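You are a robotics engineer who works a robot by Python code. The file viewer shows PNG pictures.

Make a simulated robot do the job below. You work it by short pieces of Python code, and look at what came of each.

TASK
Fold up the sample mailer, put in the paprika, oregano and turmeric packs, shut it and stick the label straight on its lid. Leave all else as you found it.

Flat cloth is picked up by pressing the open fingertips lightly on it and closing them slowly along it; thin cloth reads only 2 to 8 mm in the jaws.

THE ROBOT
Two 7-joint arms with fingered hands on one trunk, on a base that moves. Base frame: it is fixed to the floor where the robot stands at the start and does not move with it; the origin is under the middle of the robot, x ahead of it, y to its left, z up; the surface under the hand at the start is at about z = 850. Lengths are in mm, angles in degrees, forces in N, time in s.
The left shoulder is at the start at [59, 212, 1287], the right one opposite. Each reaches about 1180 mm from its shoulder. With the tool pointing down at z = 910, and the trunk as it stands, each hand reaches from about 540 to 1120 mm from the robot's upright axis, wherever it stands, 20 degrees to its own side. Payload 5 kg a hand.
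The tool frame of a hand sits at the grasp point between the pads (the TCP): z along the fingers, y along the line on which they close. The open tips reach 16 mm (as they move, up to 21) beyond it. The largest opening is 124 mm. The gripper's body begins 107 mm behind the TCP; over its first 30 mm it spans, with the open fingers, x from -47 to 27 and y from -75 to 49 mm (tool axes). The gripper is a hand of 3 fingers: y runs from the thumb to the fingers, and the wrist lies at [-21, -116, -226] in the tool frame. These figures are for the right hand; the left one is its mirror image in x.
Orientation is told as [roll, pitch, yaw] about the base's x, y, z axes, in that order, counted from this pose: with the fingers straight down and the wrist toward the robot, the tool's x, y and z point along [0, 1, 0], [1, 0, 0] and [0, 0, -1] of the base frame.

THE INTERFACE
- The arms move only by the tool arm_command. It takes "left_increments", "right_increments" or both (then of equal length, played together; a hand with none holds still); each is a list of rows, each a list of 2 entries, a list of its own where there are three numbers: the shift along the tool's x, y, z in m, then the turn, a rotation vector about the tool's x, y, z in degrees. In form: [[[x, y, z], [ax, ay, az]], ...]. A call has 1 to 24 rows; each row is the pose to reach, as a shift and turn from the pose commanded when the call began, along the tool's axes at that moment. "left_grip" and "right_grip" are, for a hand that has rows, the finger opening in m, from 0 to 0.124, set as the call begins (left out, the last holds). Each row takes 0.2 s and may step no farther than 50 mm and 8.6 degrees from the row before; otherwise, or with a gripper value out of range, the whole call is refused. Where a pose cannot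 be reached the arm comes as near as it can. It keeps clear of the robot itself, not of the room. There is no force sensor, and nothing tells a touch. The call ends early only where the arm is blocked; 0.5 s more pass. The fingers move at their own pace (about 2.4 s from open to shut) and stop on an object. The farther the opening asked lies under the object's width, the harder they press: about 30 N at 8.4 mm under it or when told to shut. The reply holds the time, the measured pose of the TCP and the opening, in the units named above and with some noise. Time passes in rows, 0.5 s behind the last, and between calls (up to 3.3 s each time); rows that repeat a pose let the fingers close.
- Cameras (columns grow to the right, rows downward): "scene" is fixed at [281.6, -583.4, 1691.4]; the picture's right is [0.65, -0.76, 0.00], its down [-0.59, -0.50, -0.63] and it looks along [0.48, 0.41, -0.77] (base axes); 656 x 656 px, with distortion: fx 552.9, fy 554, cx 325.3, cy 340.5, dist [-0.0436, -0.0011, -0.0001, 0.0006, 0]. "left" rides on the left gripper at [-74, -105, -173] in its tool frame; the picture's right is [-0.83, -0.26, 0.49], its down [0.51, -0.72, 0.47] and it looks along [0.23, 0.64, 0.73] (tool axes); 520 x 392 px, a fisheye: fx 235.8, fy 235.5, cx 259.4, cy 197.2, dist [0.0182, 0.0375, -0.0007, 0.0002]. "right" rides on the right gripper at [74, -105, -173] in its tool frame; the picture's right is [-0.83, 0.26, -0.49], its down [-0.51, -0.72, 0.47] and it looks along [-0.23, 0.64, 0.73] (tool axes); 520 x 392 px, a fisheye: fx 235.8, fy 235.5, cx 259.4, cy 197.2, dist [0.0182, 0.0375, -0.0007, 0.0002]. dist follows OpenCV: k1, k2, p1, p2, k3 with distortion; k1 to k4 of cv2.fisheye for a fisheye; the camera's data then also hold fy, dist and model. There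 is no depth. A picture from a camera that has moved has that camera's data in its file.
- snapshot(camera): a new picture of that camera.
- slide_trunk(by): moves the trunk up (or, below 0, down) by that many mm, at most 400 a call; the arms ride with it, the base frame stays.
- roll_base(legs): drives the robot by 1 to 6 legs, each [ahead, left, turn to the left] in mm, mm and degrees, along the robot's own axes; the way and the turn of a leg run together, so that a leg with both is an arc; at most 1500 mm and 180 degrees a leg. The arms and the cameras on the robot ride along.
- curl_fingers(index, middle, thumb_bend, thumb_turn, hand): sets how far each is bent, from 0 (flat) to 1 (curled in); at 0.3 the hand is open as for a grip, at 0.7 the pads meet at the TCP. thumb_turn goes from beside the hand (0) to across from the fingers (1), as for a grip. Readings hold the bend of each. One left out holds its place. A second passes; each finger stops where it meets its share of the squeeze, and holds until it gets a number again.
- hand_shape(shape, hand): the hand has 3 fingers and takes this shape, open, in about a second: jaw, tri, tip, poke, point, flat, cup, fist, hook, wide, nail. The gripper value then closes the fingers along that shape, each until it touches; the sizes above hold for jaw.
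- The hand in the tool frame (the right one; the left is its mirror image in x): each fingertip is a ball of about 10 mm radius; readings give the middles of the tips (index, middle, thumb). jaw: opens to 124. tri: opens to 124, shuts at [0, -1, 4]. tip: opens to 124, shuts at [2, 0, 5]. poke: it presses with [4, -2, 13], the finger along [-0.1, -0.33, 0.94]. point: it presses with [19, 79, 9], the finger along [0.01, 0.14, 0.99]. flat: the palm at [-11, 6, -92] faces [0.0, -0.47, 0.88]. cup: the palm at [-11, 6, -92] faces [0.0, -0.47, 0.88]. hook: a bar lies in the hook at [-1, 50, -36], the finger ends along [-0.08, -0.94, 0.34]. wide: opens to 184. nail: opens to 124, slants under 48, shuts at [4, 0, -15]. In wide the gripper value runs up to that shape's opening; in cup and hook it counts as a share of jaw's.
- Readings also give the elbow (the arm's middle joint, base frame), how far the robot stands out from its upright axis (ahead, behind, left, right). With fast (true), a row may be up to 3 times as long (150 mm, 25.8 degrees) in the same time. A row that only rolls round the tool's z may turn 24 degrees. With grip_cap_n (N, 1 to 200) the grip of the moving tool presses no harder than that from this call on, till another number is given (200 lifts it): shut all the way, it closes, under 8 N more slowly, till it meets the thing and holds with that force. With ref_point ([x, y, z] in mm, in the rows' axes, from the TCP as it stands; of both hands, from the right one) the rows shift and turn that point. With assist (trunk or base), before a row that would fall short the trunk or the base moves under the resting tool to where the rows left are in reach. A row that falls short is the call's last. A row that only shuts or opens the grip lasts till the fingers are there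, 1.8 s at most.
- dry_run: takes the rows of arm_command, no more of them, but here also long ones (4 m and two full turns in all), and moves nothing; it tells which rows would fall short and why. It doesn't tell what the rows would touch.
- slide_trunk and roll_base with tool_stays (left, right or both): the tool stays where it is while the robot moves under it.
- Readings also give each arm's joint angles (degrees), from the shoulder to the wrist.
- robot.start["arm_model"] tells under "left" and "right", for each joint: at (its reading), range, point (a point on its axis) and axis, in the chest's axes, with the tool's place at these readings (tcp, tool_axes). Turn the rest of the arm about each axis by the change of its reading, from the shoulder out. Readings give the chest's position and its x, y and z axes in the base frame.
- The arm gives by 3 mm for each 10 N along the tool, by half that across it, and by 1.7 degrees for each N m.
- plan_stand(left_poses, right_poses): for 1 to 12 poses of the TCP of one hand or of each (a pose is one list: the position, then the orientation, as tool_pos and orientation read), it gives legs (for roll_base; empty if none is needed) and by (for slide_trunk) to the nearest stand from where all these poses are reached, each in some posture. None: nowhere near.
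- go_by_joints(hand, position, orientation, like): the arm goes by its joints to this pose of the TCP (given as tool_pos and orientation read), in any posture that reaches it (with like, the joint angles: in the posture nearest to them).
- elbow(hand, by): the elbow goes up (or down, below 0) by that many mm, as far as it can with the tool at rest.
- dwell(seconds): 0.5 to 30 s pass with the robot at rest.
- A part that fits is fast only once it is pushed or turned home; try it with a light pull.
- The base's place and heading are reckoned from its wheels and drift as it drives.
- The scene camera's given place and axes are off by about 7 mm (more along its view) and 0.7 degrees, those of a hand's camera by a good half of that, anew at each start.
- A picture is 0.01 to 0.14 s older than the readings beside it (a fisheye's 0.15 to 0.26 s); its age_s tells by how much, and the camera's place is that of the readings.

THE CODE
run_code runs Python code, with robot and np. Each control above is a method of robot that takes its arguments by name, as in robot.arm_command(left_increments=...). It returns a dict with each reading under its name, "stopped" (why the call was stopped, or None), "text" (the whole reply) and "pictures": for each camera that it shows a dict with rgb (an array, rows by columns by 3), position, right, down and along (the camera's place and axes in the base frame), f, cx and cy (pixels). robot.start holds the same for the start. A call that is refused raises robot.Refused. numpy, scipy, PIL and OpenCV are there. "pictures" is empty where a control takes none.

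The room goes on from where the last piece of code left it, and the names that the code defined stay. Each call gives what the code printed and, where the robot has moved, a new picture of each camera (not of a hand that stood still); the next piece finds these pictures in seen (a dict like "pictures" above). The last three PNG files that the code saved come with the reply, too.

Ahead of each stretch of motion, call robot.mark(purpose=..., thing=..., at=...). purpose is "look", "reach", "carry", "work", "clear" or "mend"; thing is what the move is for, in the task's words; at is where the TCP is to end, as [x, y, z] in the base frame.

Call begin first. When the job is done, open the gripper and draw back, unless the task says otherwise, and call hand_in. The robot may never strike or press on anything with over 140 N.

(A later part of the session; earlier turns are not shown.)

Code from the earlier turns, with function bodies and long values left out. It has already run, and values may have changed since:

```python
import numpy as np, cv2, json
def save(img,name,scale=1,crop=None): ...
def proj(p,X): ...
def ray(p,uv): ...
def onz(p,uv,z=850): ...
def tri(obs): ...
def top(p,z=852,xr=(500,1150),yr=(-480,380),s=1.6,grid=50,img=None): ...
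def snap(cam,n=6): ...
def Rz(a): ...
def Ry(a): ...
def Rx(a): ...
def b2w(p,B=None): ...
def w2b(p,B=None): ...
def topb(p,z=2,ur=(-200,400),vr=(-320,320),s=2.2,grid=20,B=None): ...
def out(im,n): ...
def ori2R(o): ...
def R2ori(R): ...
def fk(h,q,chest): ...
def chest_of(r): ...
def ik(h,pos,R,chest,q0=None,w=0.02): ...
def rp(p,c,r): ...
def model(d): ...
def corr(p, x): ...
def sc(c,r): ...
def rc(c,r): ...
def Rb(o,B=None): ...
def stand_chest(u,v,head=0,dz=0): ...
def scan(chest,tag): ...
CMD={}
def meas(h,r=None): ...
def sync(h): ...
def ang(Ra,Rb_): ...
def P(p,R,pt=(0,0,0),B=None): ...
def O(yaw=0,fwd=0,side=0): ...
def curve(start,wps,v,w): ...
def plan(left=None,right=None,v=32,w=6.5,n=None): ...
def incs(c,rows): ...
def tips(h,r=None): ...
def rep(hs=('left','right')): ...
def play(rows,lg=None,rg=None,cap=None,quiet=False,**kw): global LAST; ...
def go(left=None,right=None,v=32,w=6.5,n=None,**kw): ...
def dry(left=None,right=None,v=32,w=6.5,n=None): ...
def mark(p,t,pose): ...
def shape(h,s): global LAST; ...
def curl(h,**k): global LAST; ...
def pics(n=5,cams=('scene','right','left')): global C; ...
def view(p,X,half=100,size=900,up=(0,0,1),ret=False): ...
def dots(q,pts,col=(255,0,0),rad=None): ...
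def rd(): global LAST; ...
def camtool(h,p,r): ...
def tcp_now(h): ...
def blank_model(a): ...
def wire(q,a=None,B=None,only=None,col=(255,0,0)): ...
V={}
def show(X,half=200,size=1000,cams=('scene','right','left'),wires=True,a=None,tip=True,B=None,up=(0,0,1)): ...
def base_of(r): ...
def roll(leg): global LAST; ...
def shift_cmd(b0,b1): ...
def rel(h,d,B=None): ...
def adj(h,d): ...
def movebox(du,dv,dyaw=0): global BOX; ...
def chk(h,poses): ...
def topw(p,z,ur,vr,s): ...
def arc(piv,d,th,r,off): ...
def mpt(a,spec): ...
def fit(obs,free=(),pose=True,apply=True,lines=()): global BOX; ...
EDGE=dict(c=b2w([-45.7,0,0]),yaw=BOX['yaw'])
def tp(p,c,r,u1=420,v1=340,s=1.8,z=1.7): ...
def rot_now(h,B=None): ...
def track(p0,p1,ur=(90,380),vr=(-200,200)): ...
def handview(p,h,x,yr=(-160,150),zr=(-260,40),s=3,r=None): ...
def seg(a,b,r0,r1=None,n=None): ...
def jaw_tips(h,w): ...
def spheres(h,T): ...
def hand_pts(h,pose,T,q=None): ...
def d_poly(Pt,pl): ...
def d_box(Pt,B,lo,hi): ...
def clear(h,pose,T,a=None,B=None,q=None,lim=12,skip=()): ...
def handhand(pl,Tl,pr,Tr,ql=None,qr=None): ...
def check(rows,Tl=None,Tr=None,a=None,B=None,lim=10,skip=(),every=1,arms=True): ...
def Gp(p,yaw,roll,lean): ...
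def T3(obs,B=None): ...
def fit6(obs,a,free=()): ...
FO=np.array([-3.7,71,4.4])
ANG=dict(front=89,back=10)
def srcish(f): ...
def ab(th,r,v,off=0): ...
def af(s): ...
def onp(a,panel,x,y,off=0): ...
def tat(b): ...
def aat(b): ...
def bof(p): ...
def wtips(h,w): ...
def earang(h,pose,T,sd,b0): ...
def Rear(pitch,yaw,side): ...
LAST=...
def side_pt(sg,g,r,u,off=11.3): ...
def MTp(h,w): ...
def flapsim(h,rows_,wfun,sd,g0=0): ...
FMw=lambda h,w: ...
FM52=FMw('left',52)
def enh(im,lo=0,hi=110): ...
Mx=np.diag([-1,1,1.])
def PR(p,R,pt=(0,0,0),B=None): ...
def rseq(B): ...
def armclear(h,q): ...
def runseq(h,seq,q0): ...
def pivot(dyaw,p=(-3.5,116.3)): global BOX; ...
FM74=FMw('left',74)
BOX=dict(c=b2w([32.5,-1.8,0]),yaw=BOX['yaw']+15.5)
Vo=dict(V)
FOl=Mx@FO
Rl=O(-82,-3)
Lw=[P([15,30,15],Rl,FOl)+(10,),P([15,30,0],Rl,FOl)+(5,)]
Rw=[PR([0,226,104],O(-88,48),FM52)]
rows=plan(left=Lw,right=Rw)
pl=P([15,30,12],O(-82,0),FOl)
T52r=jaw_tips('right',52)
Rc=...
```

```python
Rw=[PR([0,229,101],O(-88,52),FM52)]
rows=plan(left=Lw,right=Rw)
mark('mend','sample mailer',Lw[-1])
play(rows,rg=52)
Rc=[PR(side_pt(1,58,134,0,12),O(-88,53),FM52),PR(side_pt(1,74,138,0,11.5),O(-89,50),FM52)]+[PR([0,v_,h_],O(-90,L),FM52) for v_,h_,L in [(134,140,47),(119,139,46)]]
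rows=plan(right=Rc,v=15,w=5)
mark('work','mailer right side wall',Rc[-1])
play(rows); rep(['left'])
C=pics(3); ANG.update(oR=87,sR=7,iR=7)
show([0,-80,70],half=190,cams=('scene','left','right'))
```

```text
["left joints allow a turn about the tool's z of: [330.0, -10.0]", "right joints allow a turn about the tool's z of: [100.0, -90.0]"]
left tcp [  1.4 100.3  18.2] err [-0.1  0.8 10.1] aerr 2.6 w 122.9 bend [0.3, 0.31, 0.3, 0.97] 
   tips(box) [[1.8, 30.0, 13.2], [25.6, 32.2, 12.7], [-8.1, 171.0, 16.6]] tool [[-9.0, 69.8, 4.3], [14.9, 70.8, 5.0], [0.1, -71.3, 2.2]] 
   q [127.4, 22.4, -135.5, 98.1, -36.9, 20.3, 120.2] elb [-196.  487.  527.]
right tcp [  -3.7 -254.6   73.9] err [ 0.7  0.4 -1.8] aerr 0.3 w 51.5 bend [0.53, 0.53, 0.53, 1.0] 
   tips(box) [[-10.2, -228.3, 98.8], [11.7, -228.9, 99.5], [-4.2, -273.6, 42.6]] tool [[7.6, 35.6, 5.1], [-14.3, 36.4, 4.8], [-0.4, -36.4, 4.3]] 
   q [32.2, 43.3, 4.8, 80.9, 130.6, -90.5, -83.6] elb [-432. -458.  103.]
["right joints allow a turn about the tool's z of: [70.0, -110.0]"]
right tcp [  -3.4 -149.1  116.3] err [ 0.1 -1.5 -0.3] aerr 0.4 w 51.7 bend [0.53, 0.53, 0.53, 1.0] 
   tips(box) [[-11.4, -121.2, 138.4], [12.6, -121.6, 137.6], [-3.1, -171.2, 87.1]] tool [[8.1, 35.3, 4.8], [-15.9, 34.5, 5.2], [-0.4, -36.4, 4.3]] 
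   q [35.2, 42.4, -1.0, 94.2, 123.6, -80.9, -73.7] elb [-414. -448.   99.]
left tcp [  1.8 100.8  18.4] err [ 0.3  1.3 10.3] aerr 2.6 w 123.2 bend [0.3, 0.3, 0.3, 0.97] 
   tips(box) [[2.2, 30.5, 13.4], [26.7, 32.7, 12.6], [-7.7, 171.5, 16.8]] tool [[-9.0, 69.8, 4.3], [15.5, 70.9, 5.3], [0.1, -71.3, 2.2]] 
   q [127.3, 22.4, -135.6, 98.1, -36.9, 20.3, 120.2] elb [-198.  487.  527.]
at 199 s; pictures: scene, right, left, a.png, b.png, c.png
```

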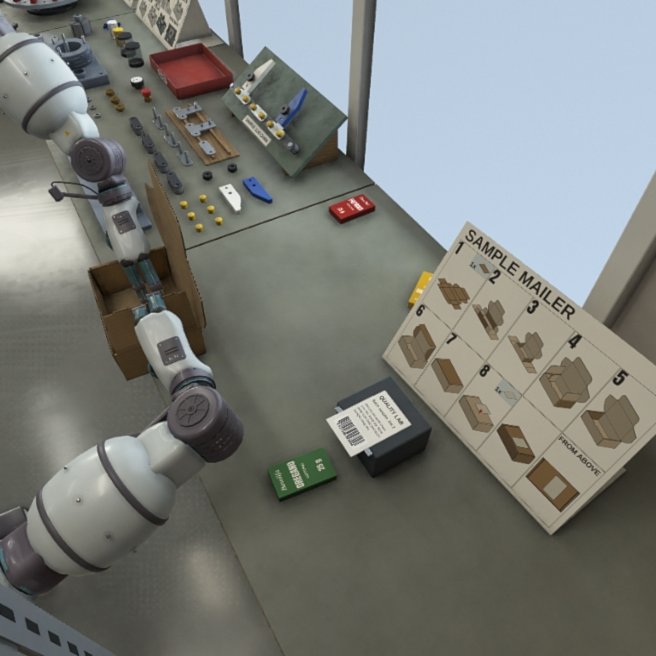

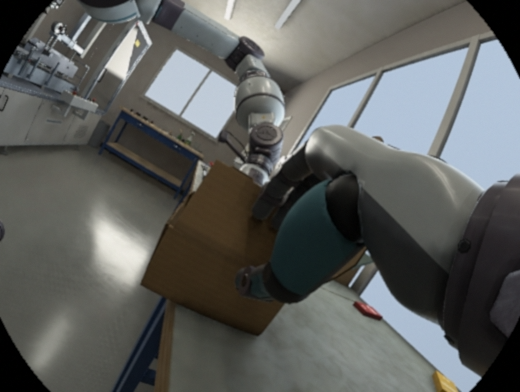

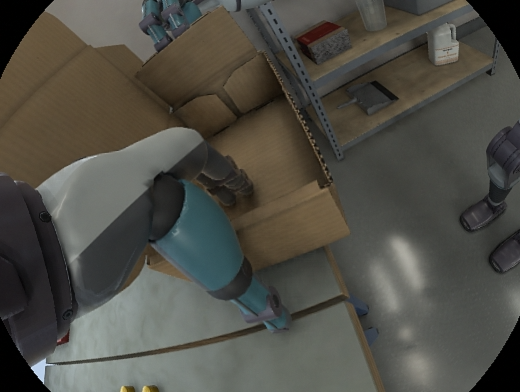

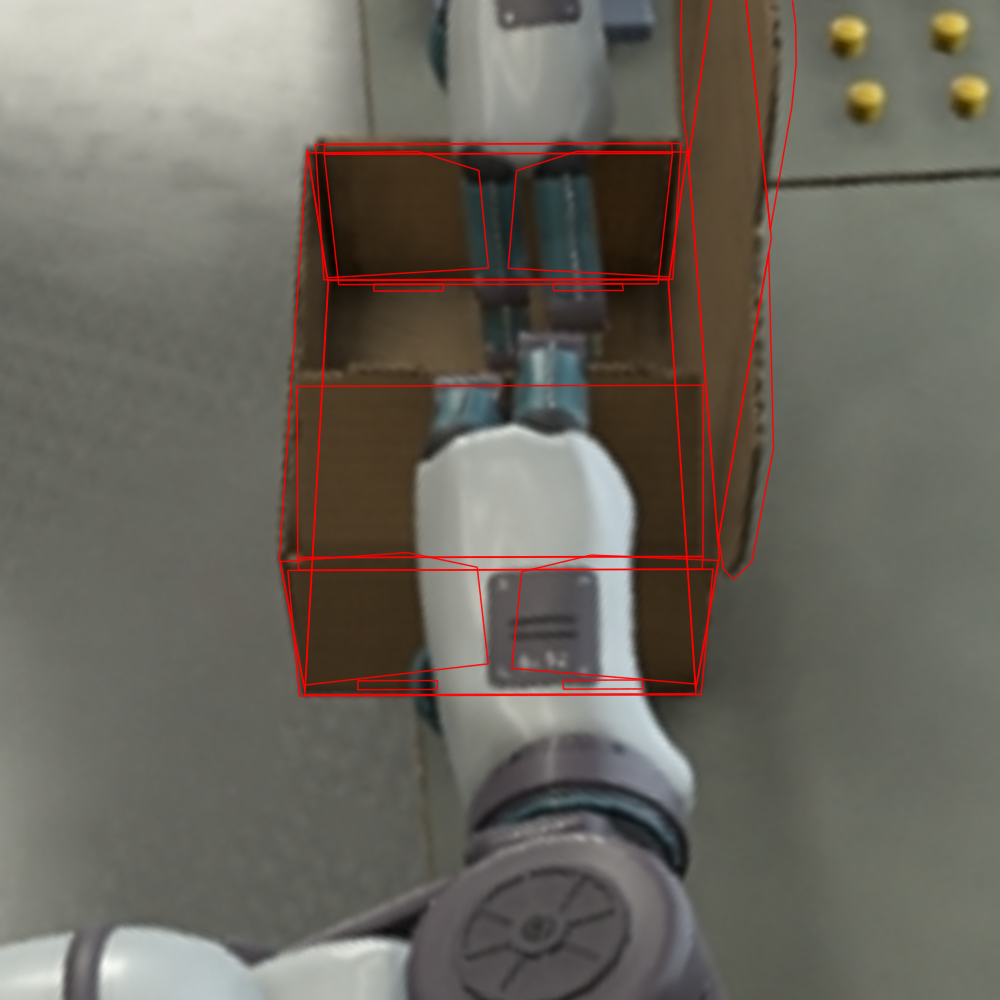

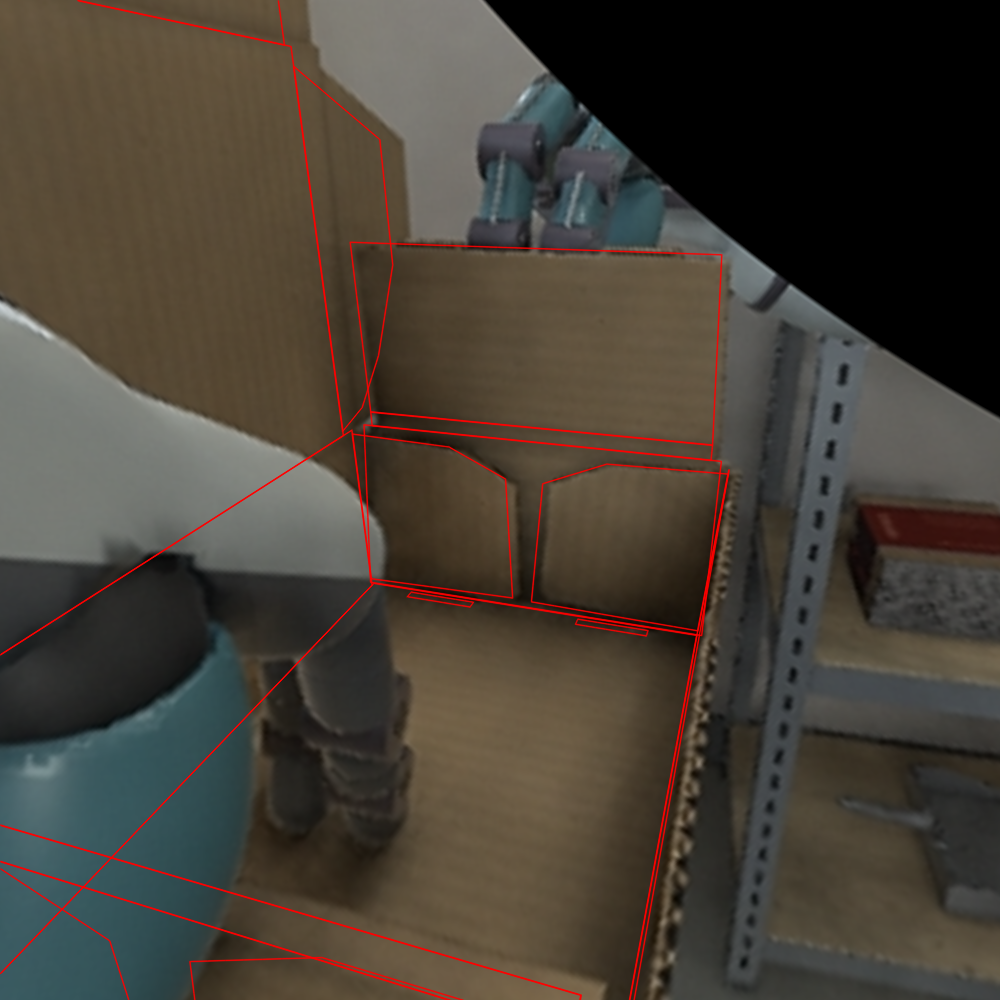

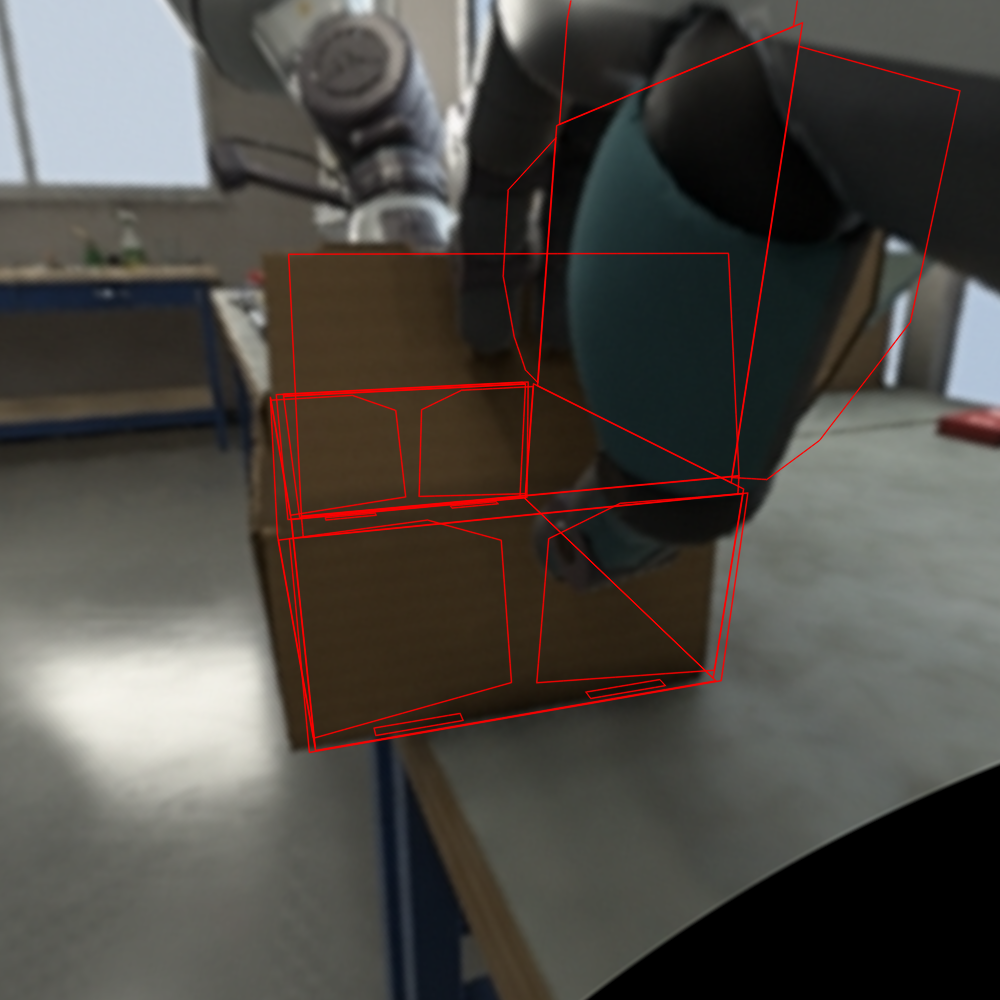

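```python
rep()
print(BOX)
print(ANG)
pics(3)
show([0,-60,50],half=200)
```

```text
left tcp [  1.8 100.8  18.4] err [ 0.3  1.3 10.3] aerr 2.6 w 123.2 bend [0.3, 0.3, 0.3, 0.97] 
   tips(box) [[2.2, 30.5, 13.4], [26.7, 32.7, 12.6], [-7.7, 171.5, 16.8]] tool [[-9.0, 69.8, 4.3], [15.5, 70.9, 5.3], [0.1, -71.3, 2.2]] 
   q [127.3, 22.4, -135.6, 98.1, -36.9, 20.3, 120.2] elb [-198.  487.  527.]
right tcp [  -3.4 -149.1  116.3] err [ 0.1 -1.5 -0.3] aerr 0.4 w 51.7 bend [0.53, 0.53, 0.53, 1.0] 
   tips(box) [[-11.4, -121.2, 138.4], [12.6, -121.6, 137.6], [-3.1, -171.2, 87.1]] tool [[8.1, 35.3, 4.8], [-15.9, 34.5, 5.2], [-0.4, -36.4, 4.3]] 
   q [35.2, 42.4, -1.0, 94.2, 123.6, -80.9, -73.7] elb [-414. -448.   99.]
{'c': array([612.6615679 , 145.03257594, 851.        ]), 'yaw': np.float64(-24.00583973227479)}
{'front': 86, 'back': 86.5, 'lid': 0, 'dL': 5.5, 'fL': np.float64(89.51103580129089), 'bL': np.float64(89.11172654429696), 'oL': 90, 'sL': 90, 'iL': 90, 'fR': np.float64(95.0338464169957), 'bR': np.float64(93.59225551411716), 'oR': 87, 'sR': 7, 'iR': 7}
at 199 s; pictures: a.png, b.png, c.png
```

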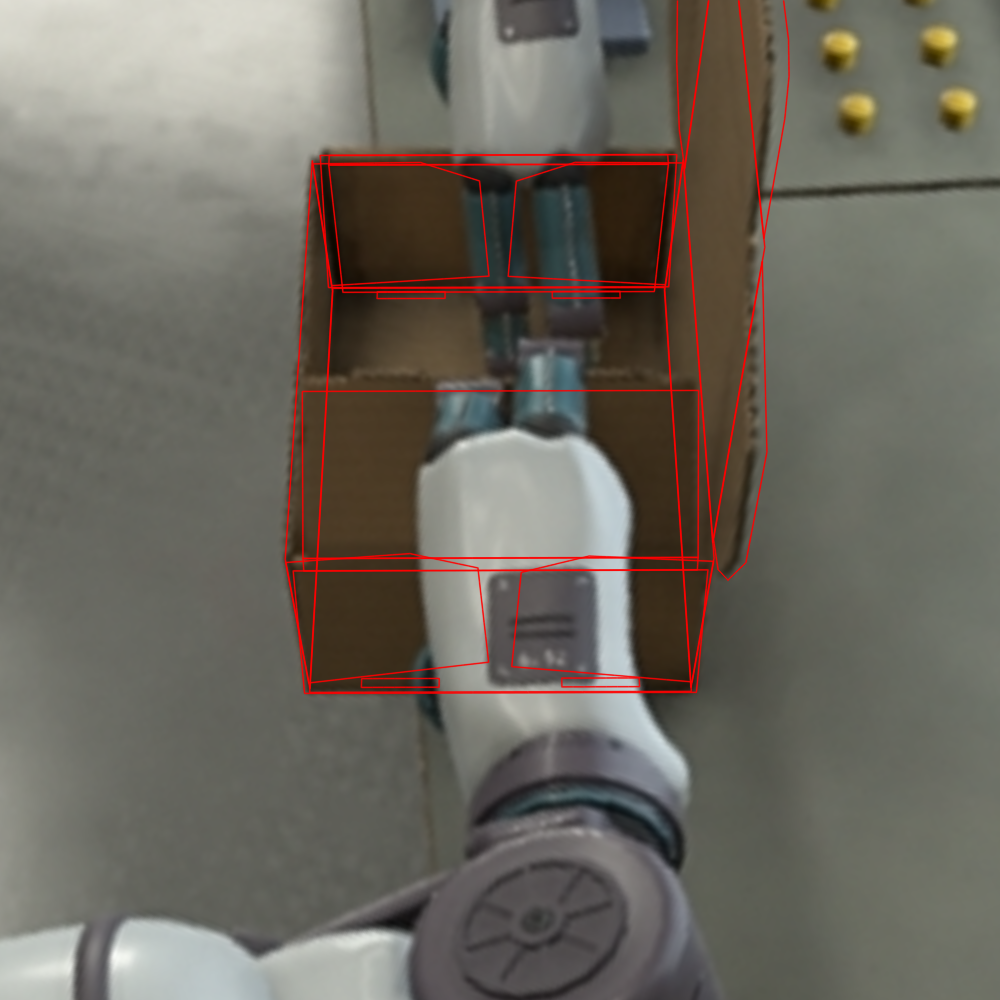

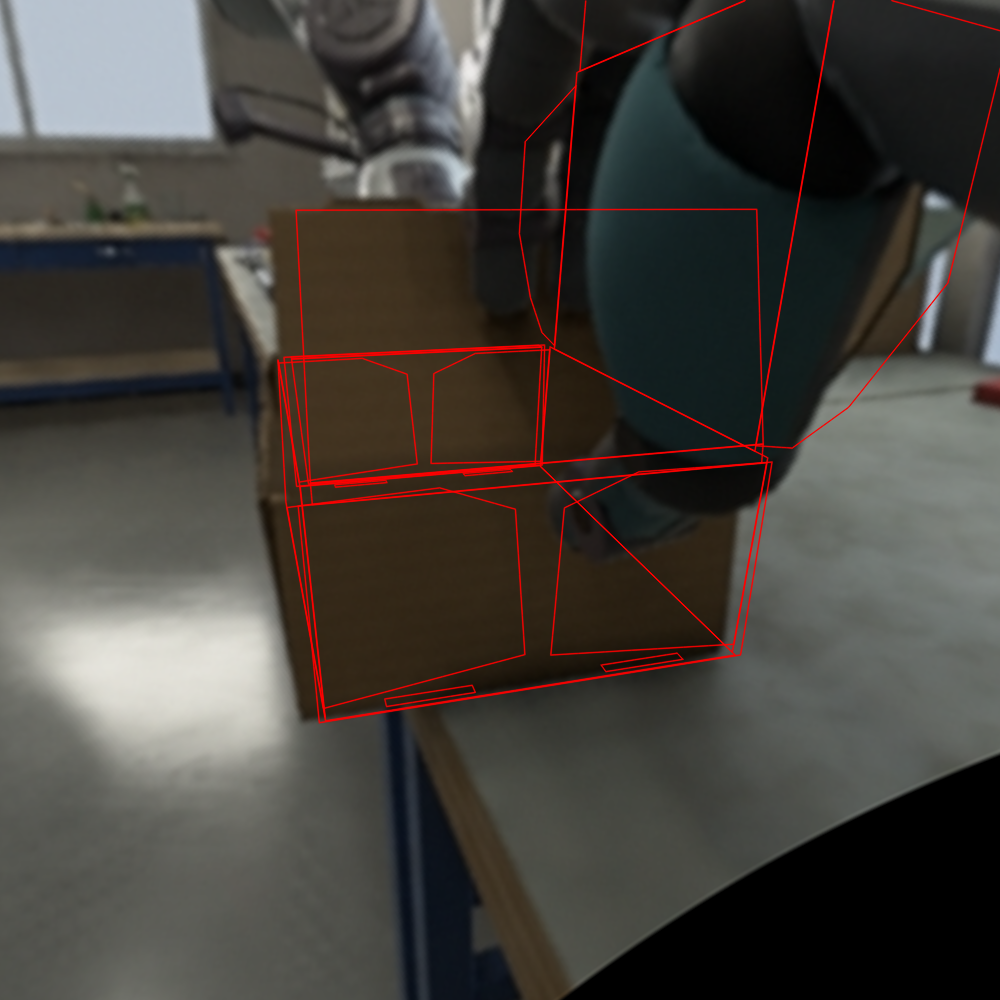

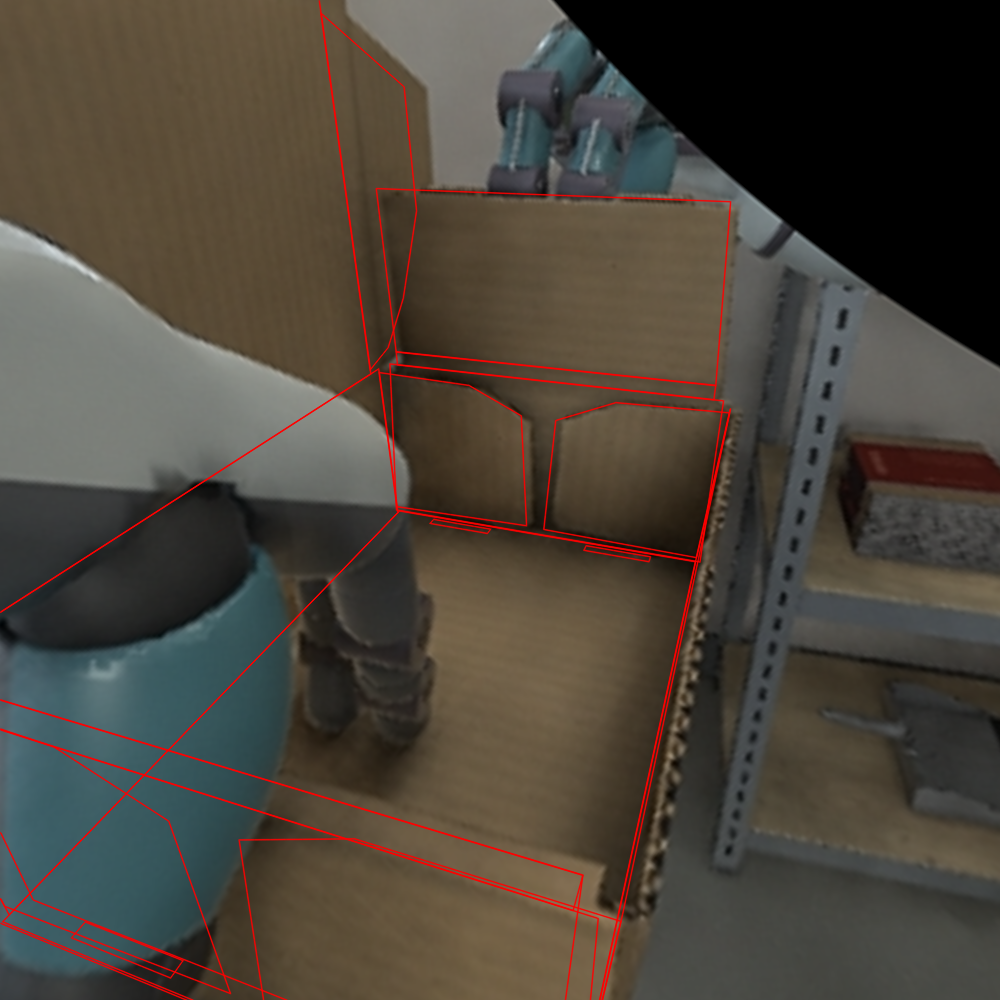

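```python
wp=[PR([0,v,h],O(-90,L),FM52) for v,h,L in ((100,134,43),(79,118,35),(66.5,95,25),(66.5,73,24))]
rows=plan(right=wp,v=11,w=5)
check(rows,skip=('iR','sR'))
print(FM52)
```

```text
2  r:[(10, 'thumb_tip', 'oR')]
3  r:[(3, 'thumb_tip', 'oR'), (8, 'thumb', 'oR')]
4  r:[(-1, 'thumb_tip', 'oR'), (3, 'thumb', 'oR')]
5  r:[(-2, 'thumb_tip', 'oR'), (2, 'thumb', 'oR')]
6  r:[(-1, 'thumb_tip', 'oR'), (3, 'thumb', 'oR')]
7  r:[(0, 'thumb_tip', 'oR'), (3, 'thumb', 'oR')]
8 rows checked; q end {'right': [41.0, 46.0, -14.0, 101.0, 104.0, -76.0, -63.0]}
[ 3.5 36.   5. ]
at 199 s; pictures: none, as the robot has not moved
```

```python
mark('work','sample mailer (roll the right side wall over)',wp[-1])
play(rows)
rep(['left'])
pics(2)
ANG.update(oR=90,sR=56,iR=56)
show([0,-60,50],half=170)
```

```text
["right joints allow a turn about the tool's z of: [200.0, -130.0]"]
right tcp [  -3.9 -101.8   63.1] err [-0.4 -0.4  0.2] aerr 0.1 w 52.9 bend [0.53, 0.52, 0.53, 1.0] 
   tips(box) [[-11.9, -67.6, 73.1], [11.7, -66.3, 73.5], [-3.5, -133.3, 44.3]] tool [[8.1, 35.3, 4.8], [-15.5, 36.7, 5.0], [-0.4, -36.4, 4.3]] 
   q [41.3, 46.1, -14.5, 100.9, 104.6, -75.9, -63.4] elb [-380. -465.  126.]
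left tcp [  1.7 101.2  18.4] err [ 0.2  1.7 10.3] aerr 2.6 w 123.6 bend [0.3, 0.3, 0.3, 0.97] 
   tips(box) [[2.2, 30.9, 13.4], [26.7, 31.8, 13.1], [-7.7, 171.9, 16.8]] tool [[-9.0, 69.8, 4.3], [15.4, 72.2, 4.8], [0.1, -71.3, 2.2]] 
   q [127.4, 22.4, -135.6, 98.2, -36.9, 20.2, 120.2] elb [-200.  491.  526.]
at 201 s; pictures: scene, right, a.png, b.png, c.png
```

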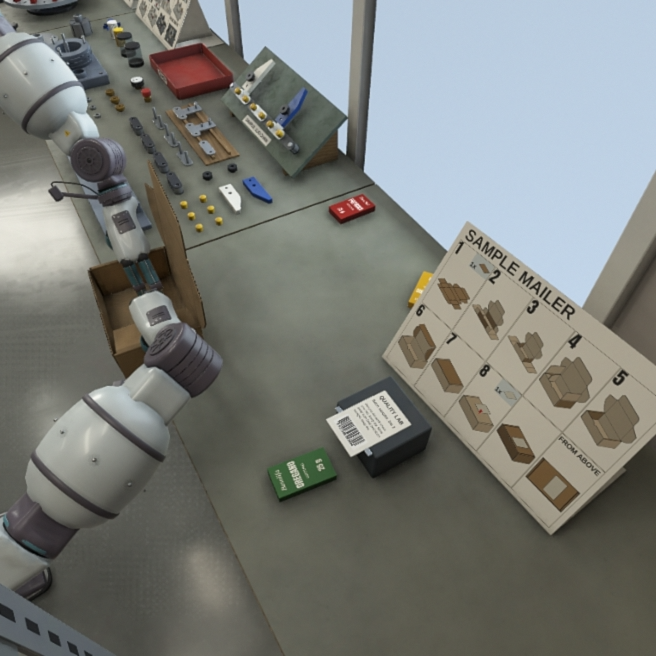

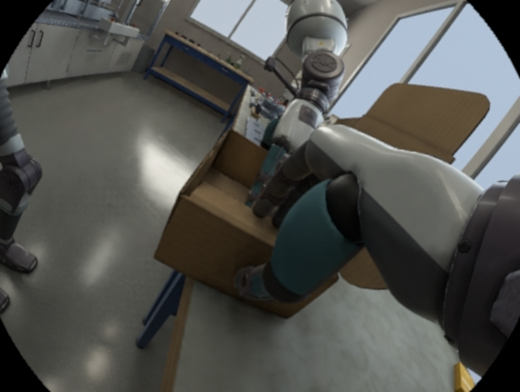

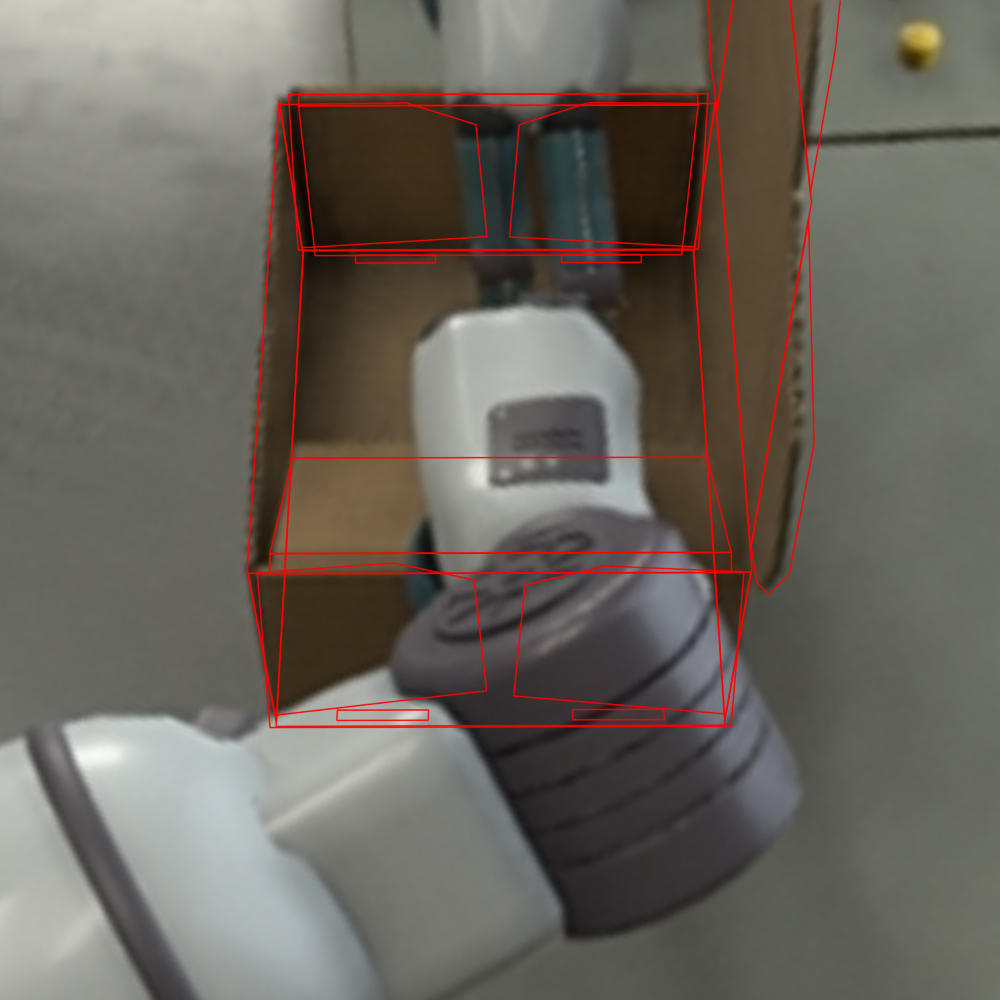

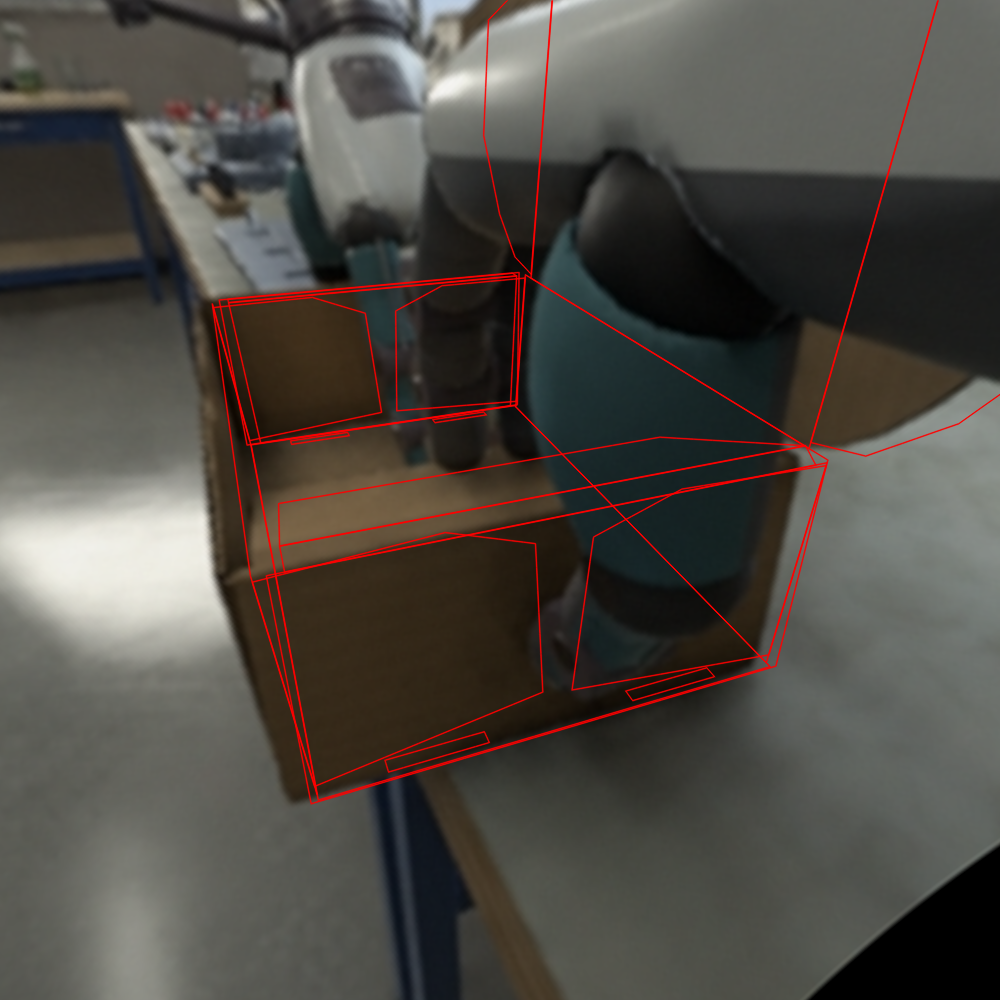

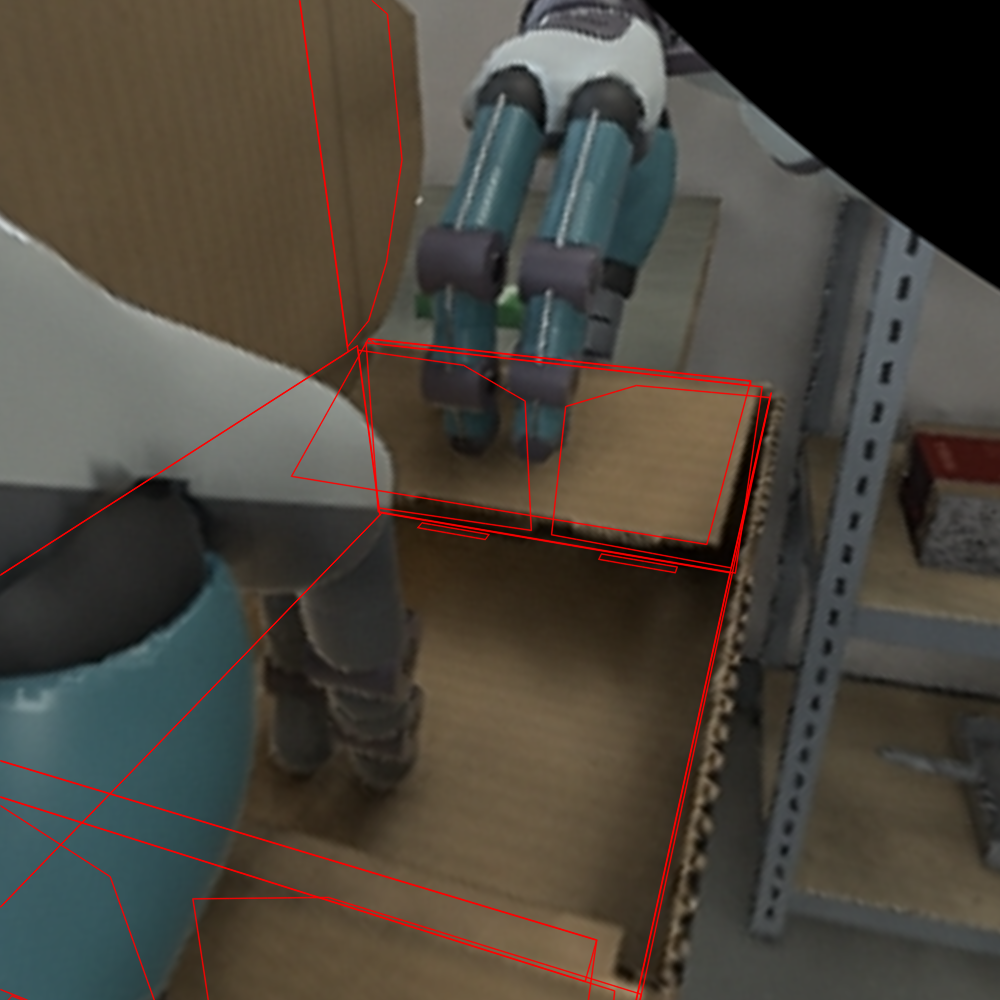

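```python
tgt=PR([-3.5,113.5,38],O(-90,3))
rows=plan(right=[tgt],n=5)
rows['right']+= [tgt]*2
mark('work','sample mailer (roll the right side wall over)',tgt)
play(rows,rg=0,cap=25)
rep(['left'])
pics(2)
ANG.update(oR=90,sR=80,iR=80)
show([0,-90,40],half=130)
```

```text
["right joints allow a turn about the tool's z of: [130.0, -150.0]"]
right tcp [  -3.3 -115.6   36.1] err [ 0.2 -2.1 -1.9] aerr 0.2 w 27.5 bend [0.63, 0.62, 0.62, 1.0] 
   tips(box) [[-12.1, -92.8, 33.1], [11.6, -92.4, 33.1], [-4.7, -133.1, 33.3]] tool [[8.8, 22.6, 4.3], [-14.9, 23.0, 4.2], [1.3, -17.6, 1.9]] 
   q [49.0, 48.9, -25.1, 104.9, 88.0, -80.5, -52.2] elb [-347. -473.  161.]
left tcp [ 4.6 96.6 18. ] err [ 3.1 -2.9  9.9] aerr 2.7 w 124.2 bend [0.3, 0.29, 0.3, 0.97] 
   tips(box) [[5.4, 26.3, 13.1], [30.2, 26.9, 14.3], [-5.1, 167.3, 16.3]] tool [[-9.0, 69.8, 4.3], [15.7, 72.6, 3.4], [0.1, -71.3, 2.2]] 
   q [127.4, 22.1, -135.6, 98.1, -36.8, 19.8, 120.5] elb [-196.  483.  527.]
at 204 s; pictures: scene, right, left, a.png, b.png, c.png
```

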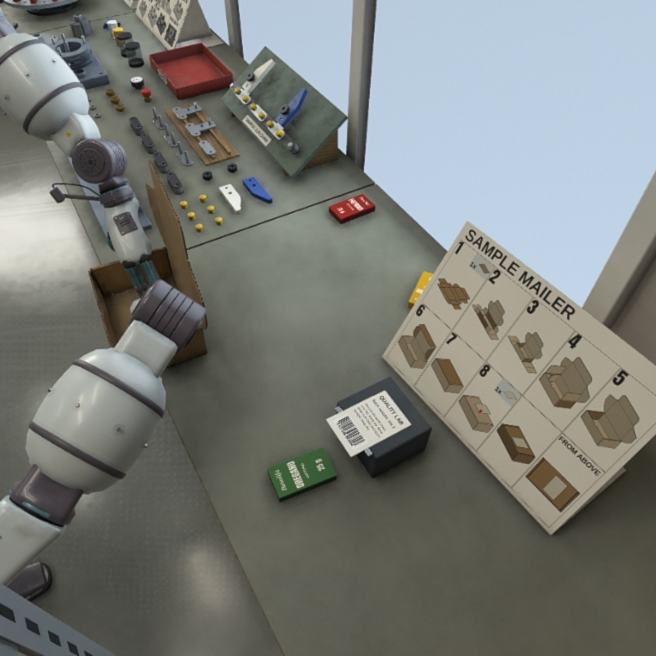

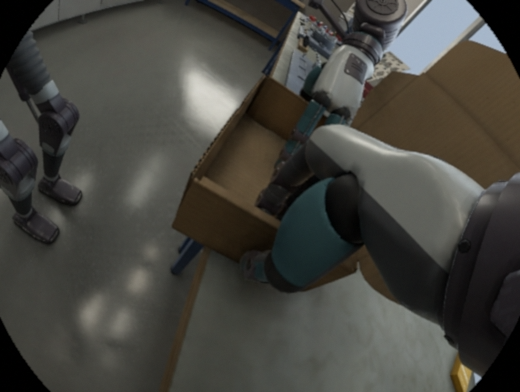

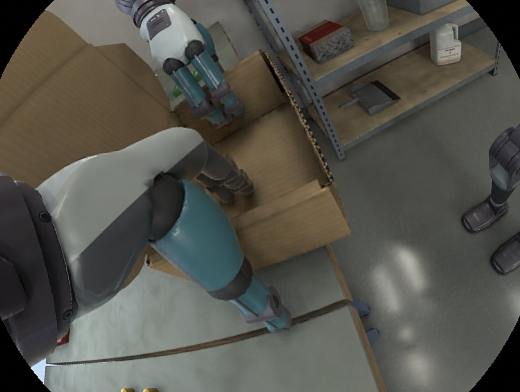

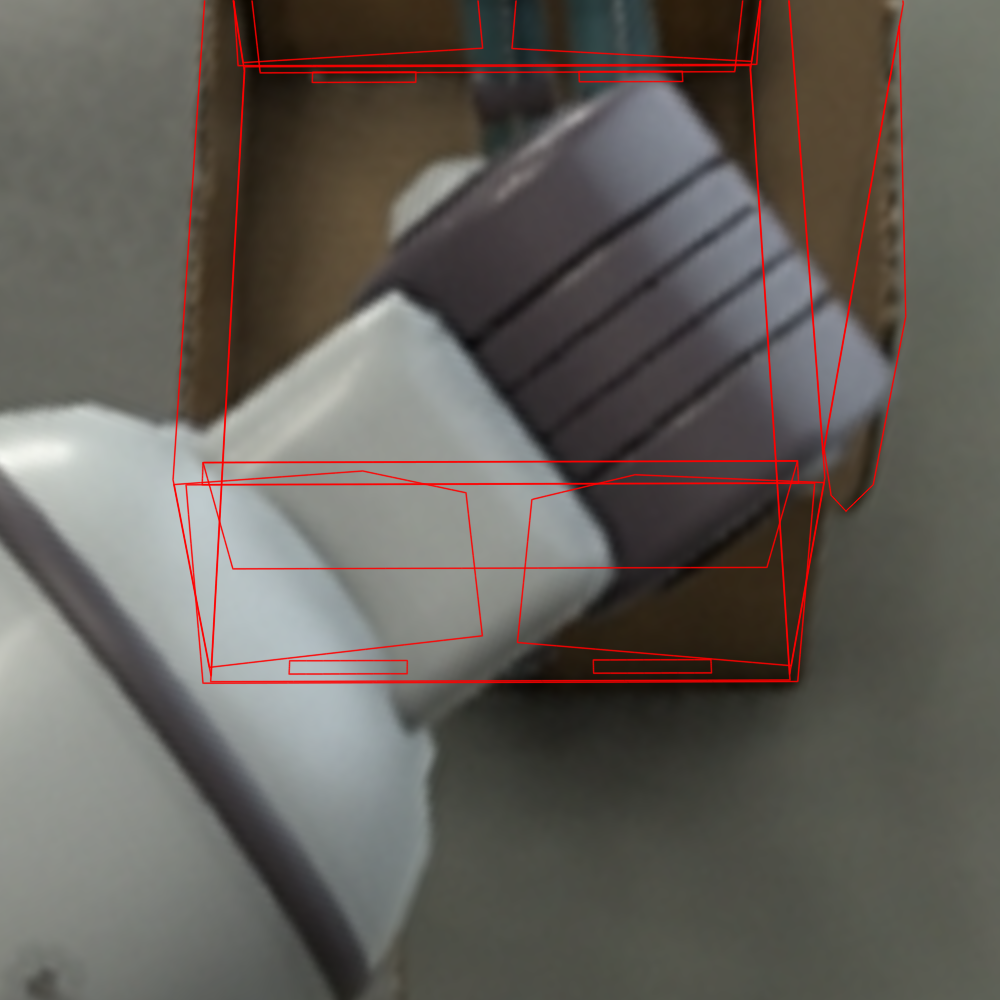

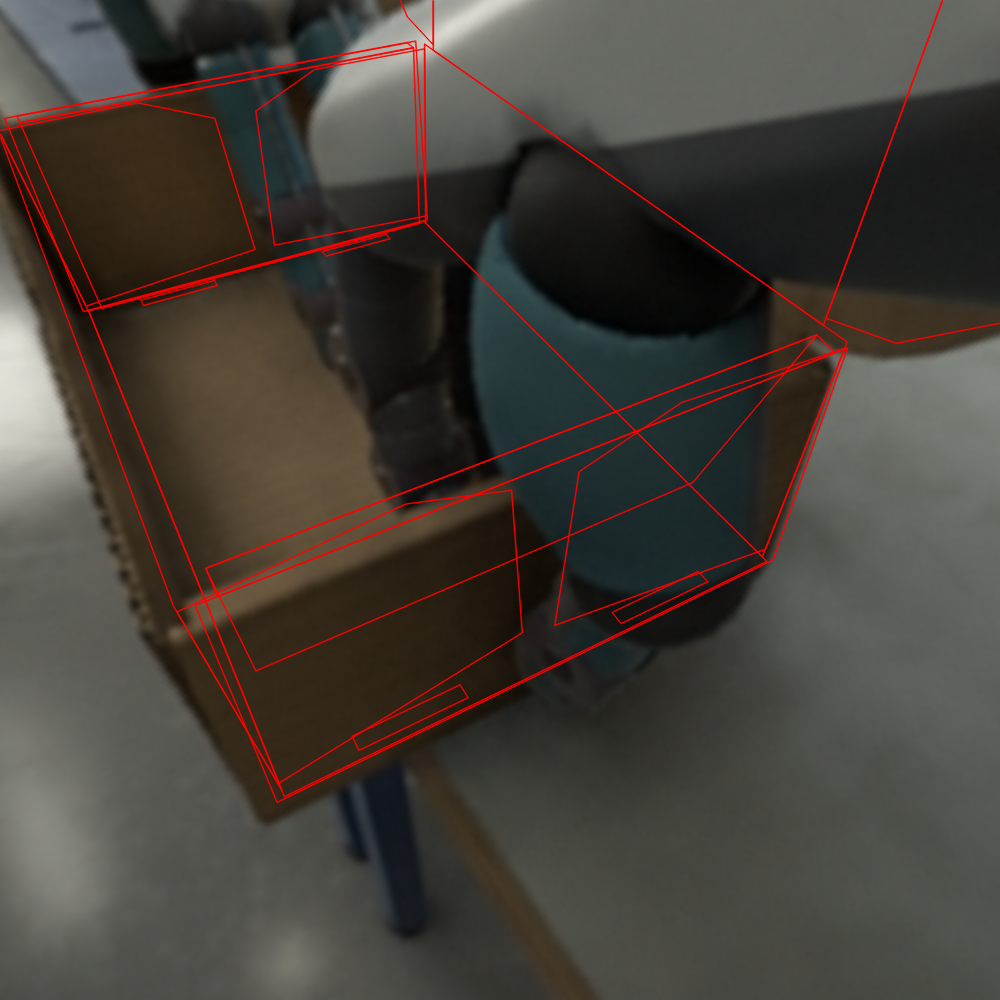

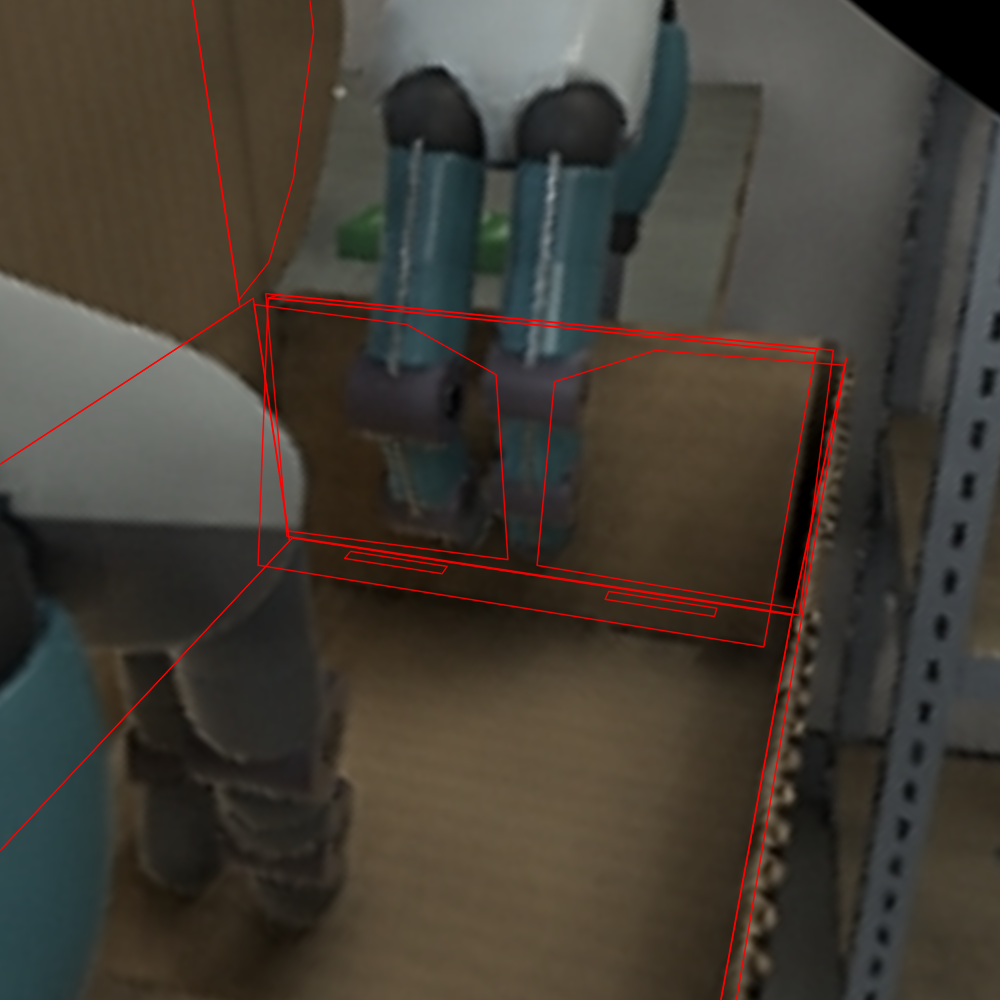

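```python
curl('right',index=0.74,middle=0.74)
rep()
def sep(h):
    T=np.array(LAST[h+'_fingertips']); return (T[:2,1].mean()-T[2,1]).round(1)
print('sep',sep('right'))
pics(2)
show([0,-100,30],half=100,wires=False)
out(enh(V['left']['rgb'],0,140),'c.png')
```

```text
left tcp [ 4.5 96.4 18.3] err [ 3.  -3.  10.2] aerr 2.8 w 123.6 bend [0.3, 0.3, 0.33, 0.97] 
   tips(box) [[5.1, 26.1, 13.5], [30.9, 27.2, 13.9], [-5.1, 167.1, 16.5]] tool [[-9.0, 69.8, 4.3], [16.7, 72.2, 4.2], [0.1, -71.3, 2.2]] 
   q [127.4, 22.1, -135.6, 98.1, -36.8, 19.8, 120.5] elb [-200.  482.  526.]
right tcp [  -4.4 -112.5   36. ] err [-0.9  1.  -2. ] aerr 0.3 w 24.6 bend [0.64, 0.65, 0.63, 1.0] 
   tips(box) [[-12.9, -93.1, 32.3], [11.3, -93.4, 33.7], [-5.2, -130.6, 31.7]] tool [[8.5, 19.2, 4.8], [-15.7, 19.0, 3.3], [0.8, -18.3, 3.3]] 
   q [49.0, 48.8, -25.1, 104.8, 88.1, -80.5, -52.3] elb [-346. -472.  158.]
sep 37.4
at 205 s; pictures: scene, right, a.png, b.png, c.png
```

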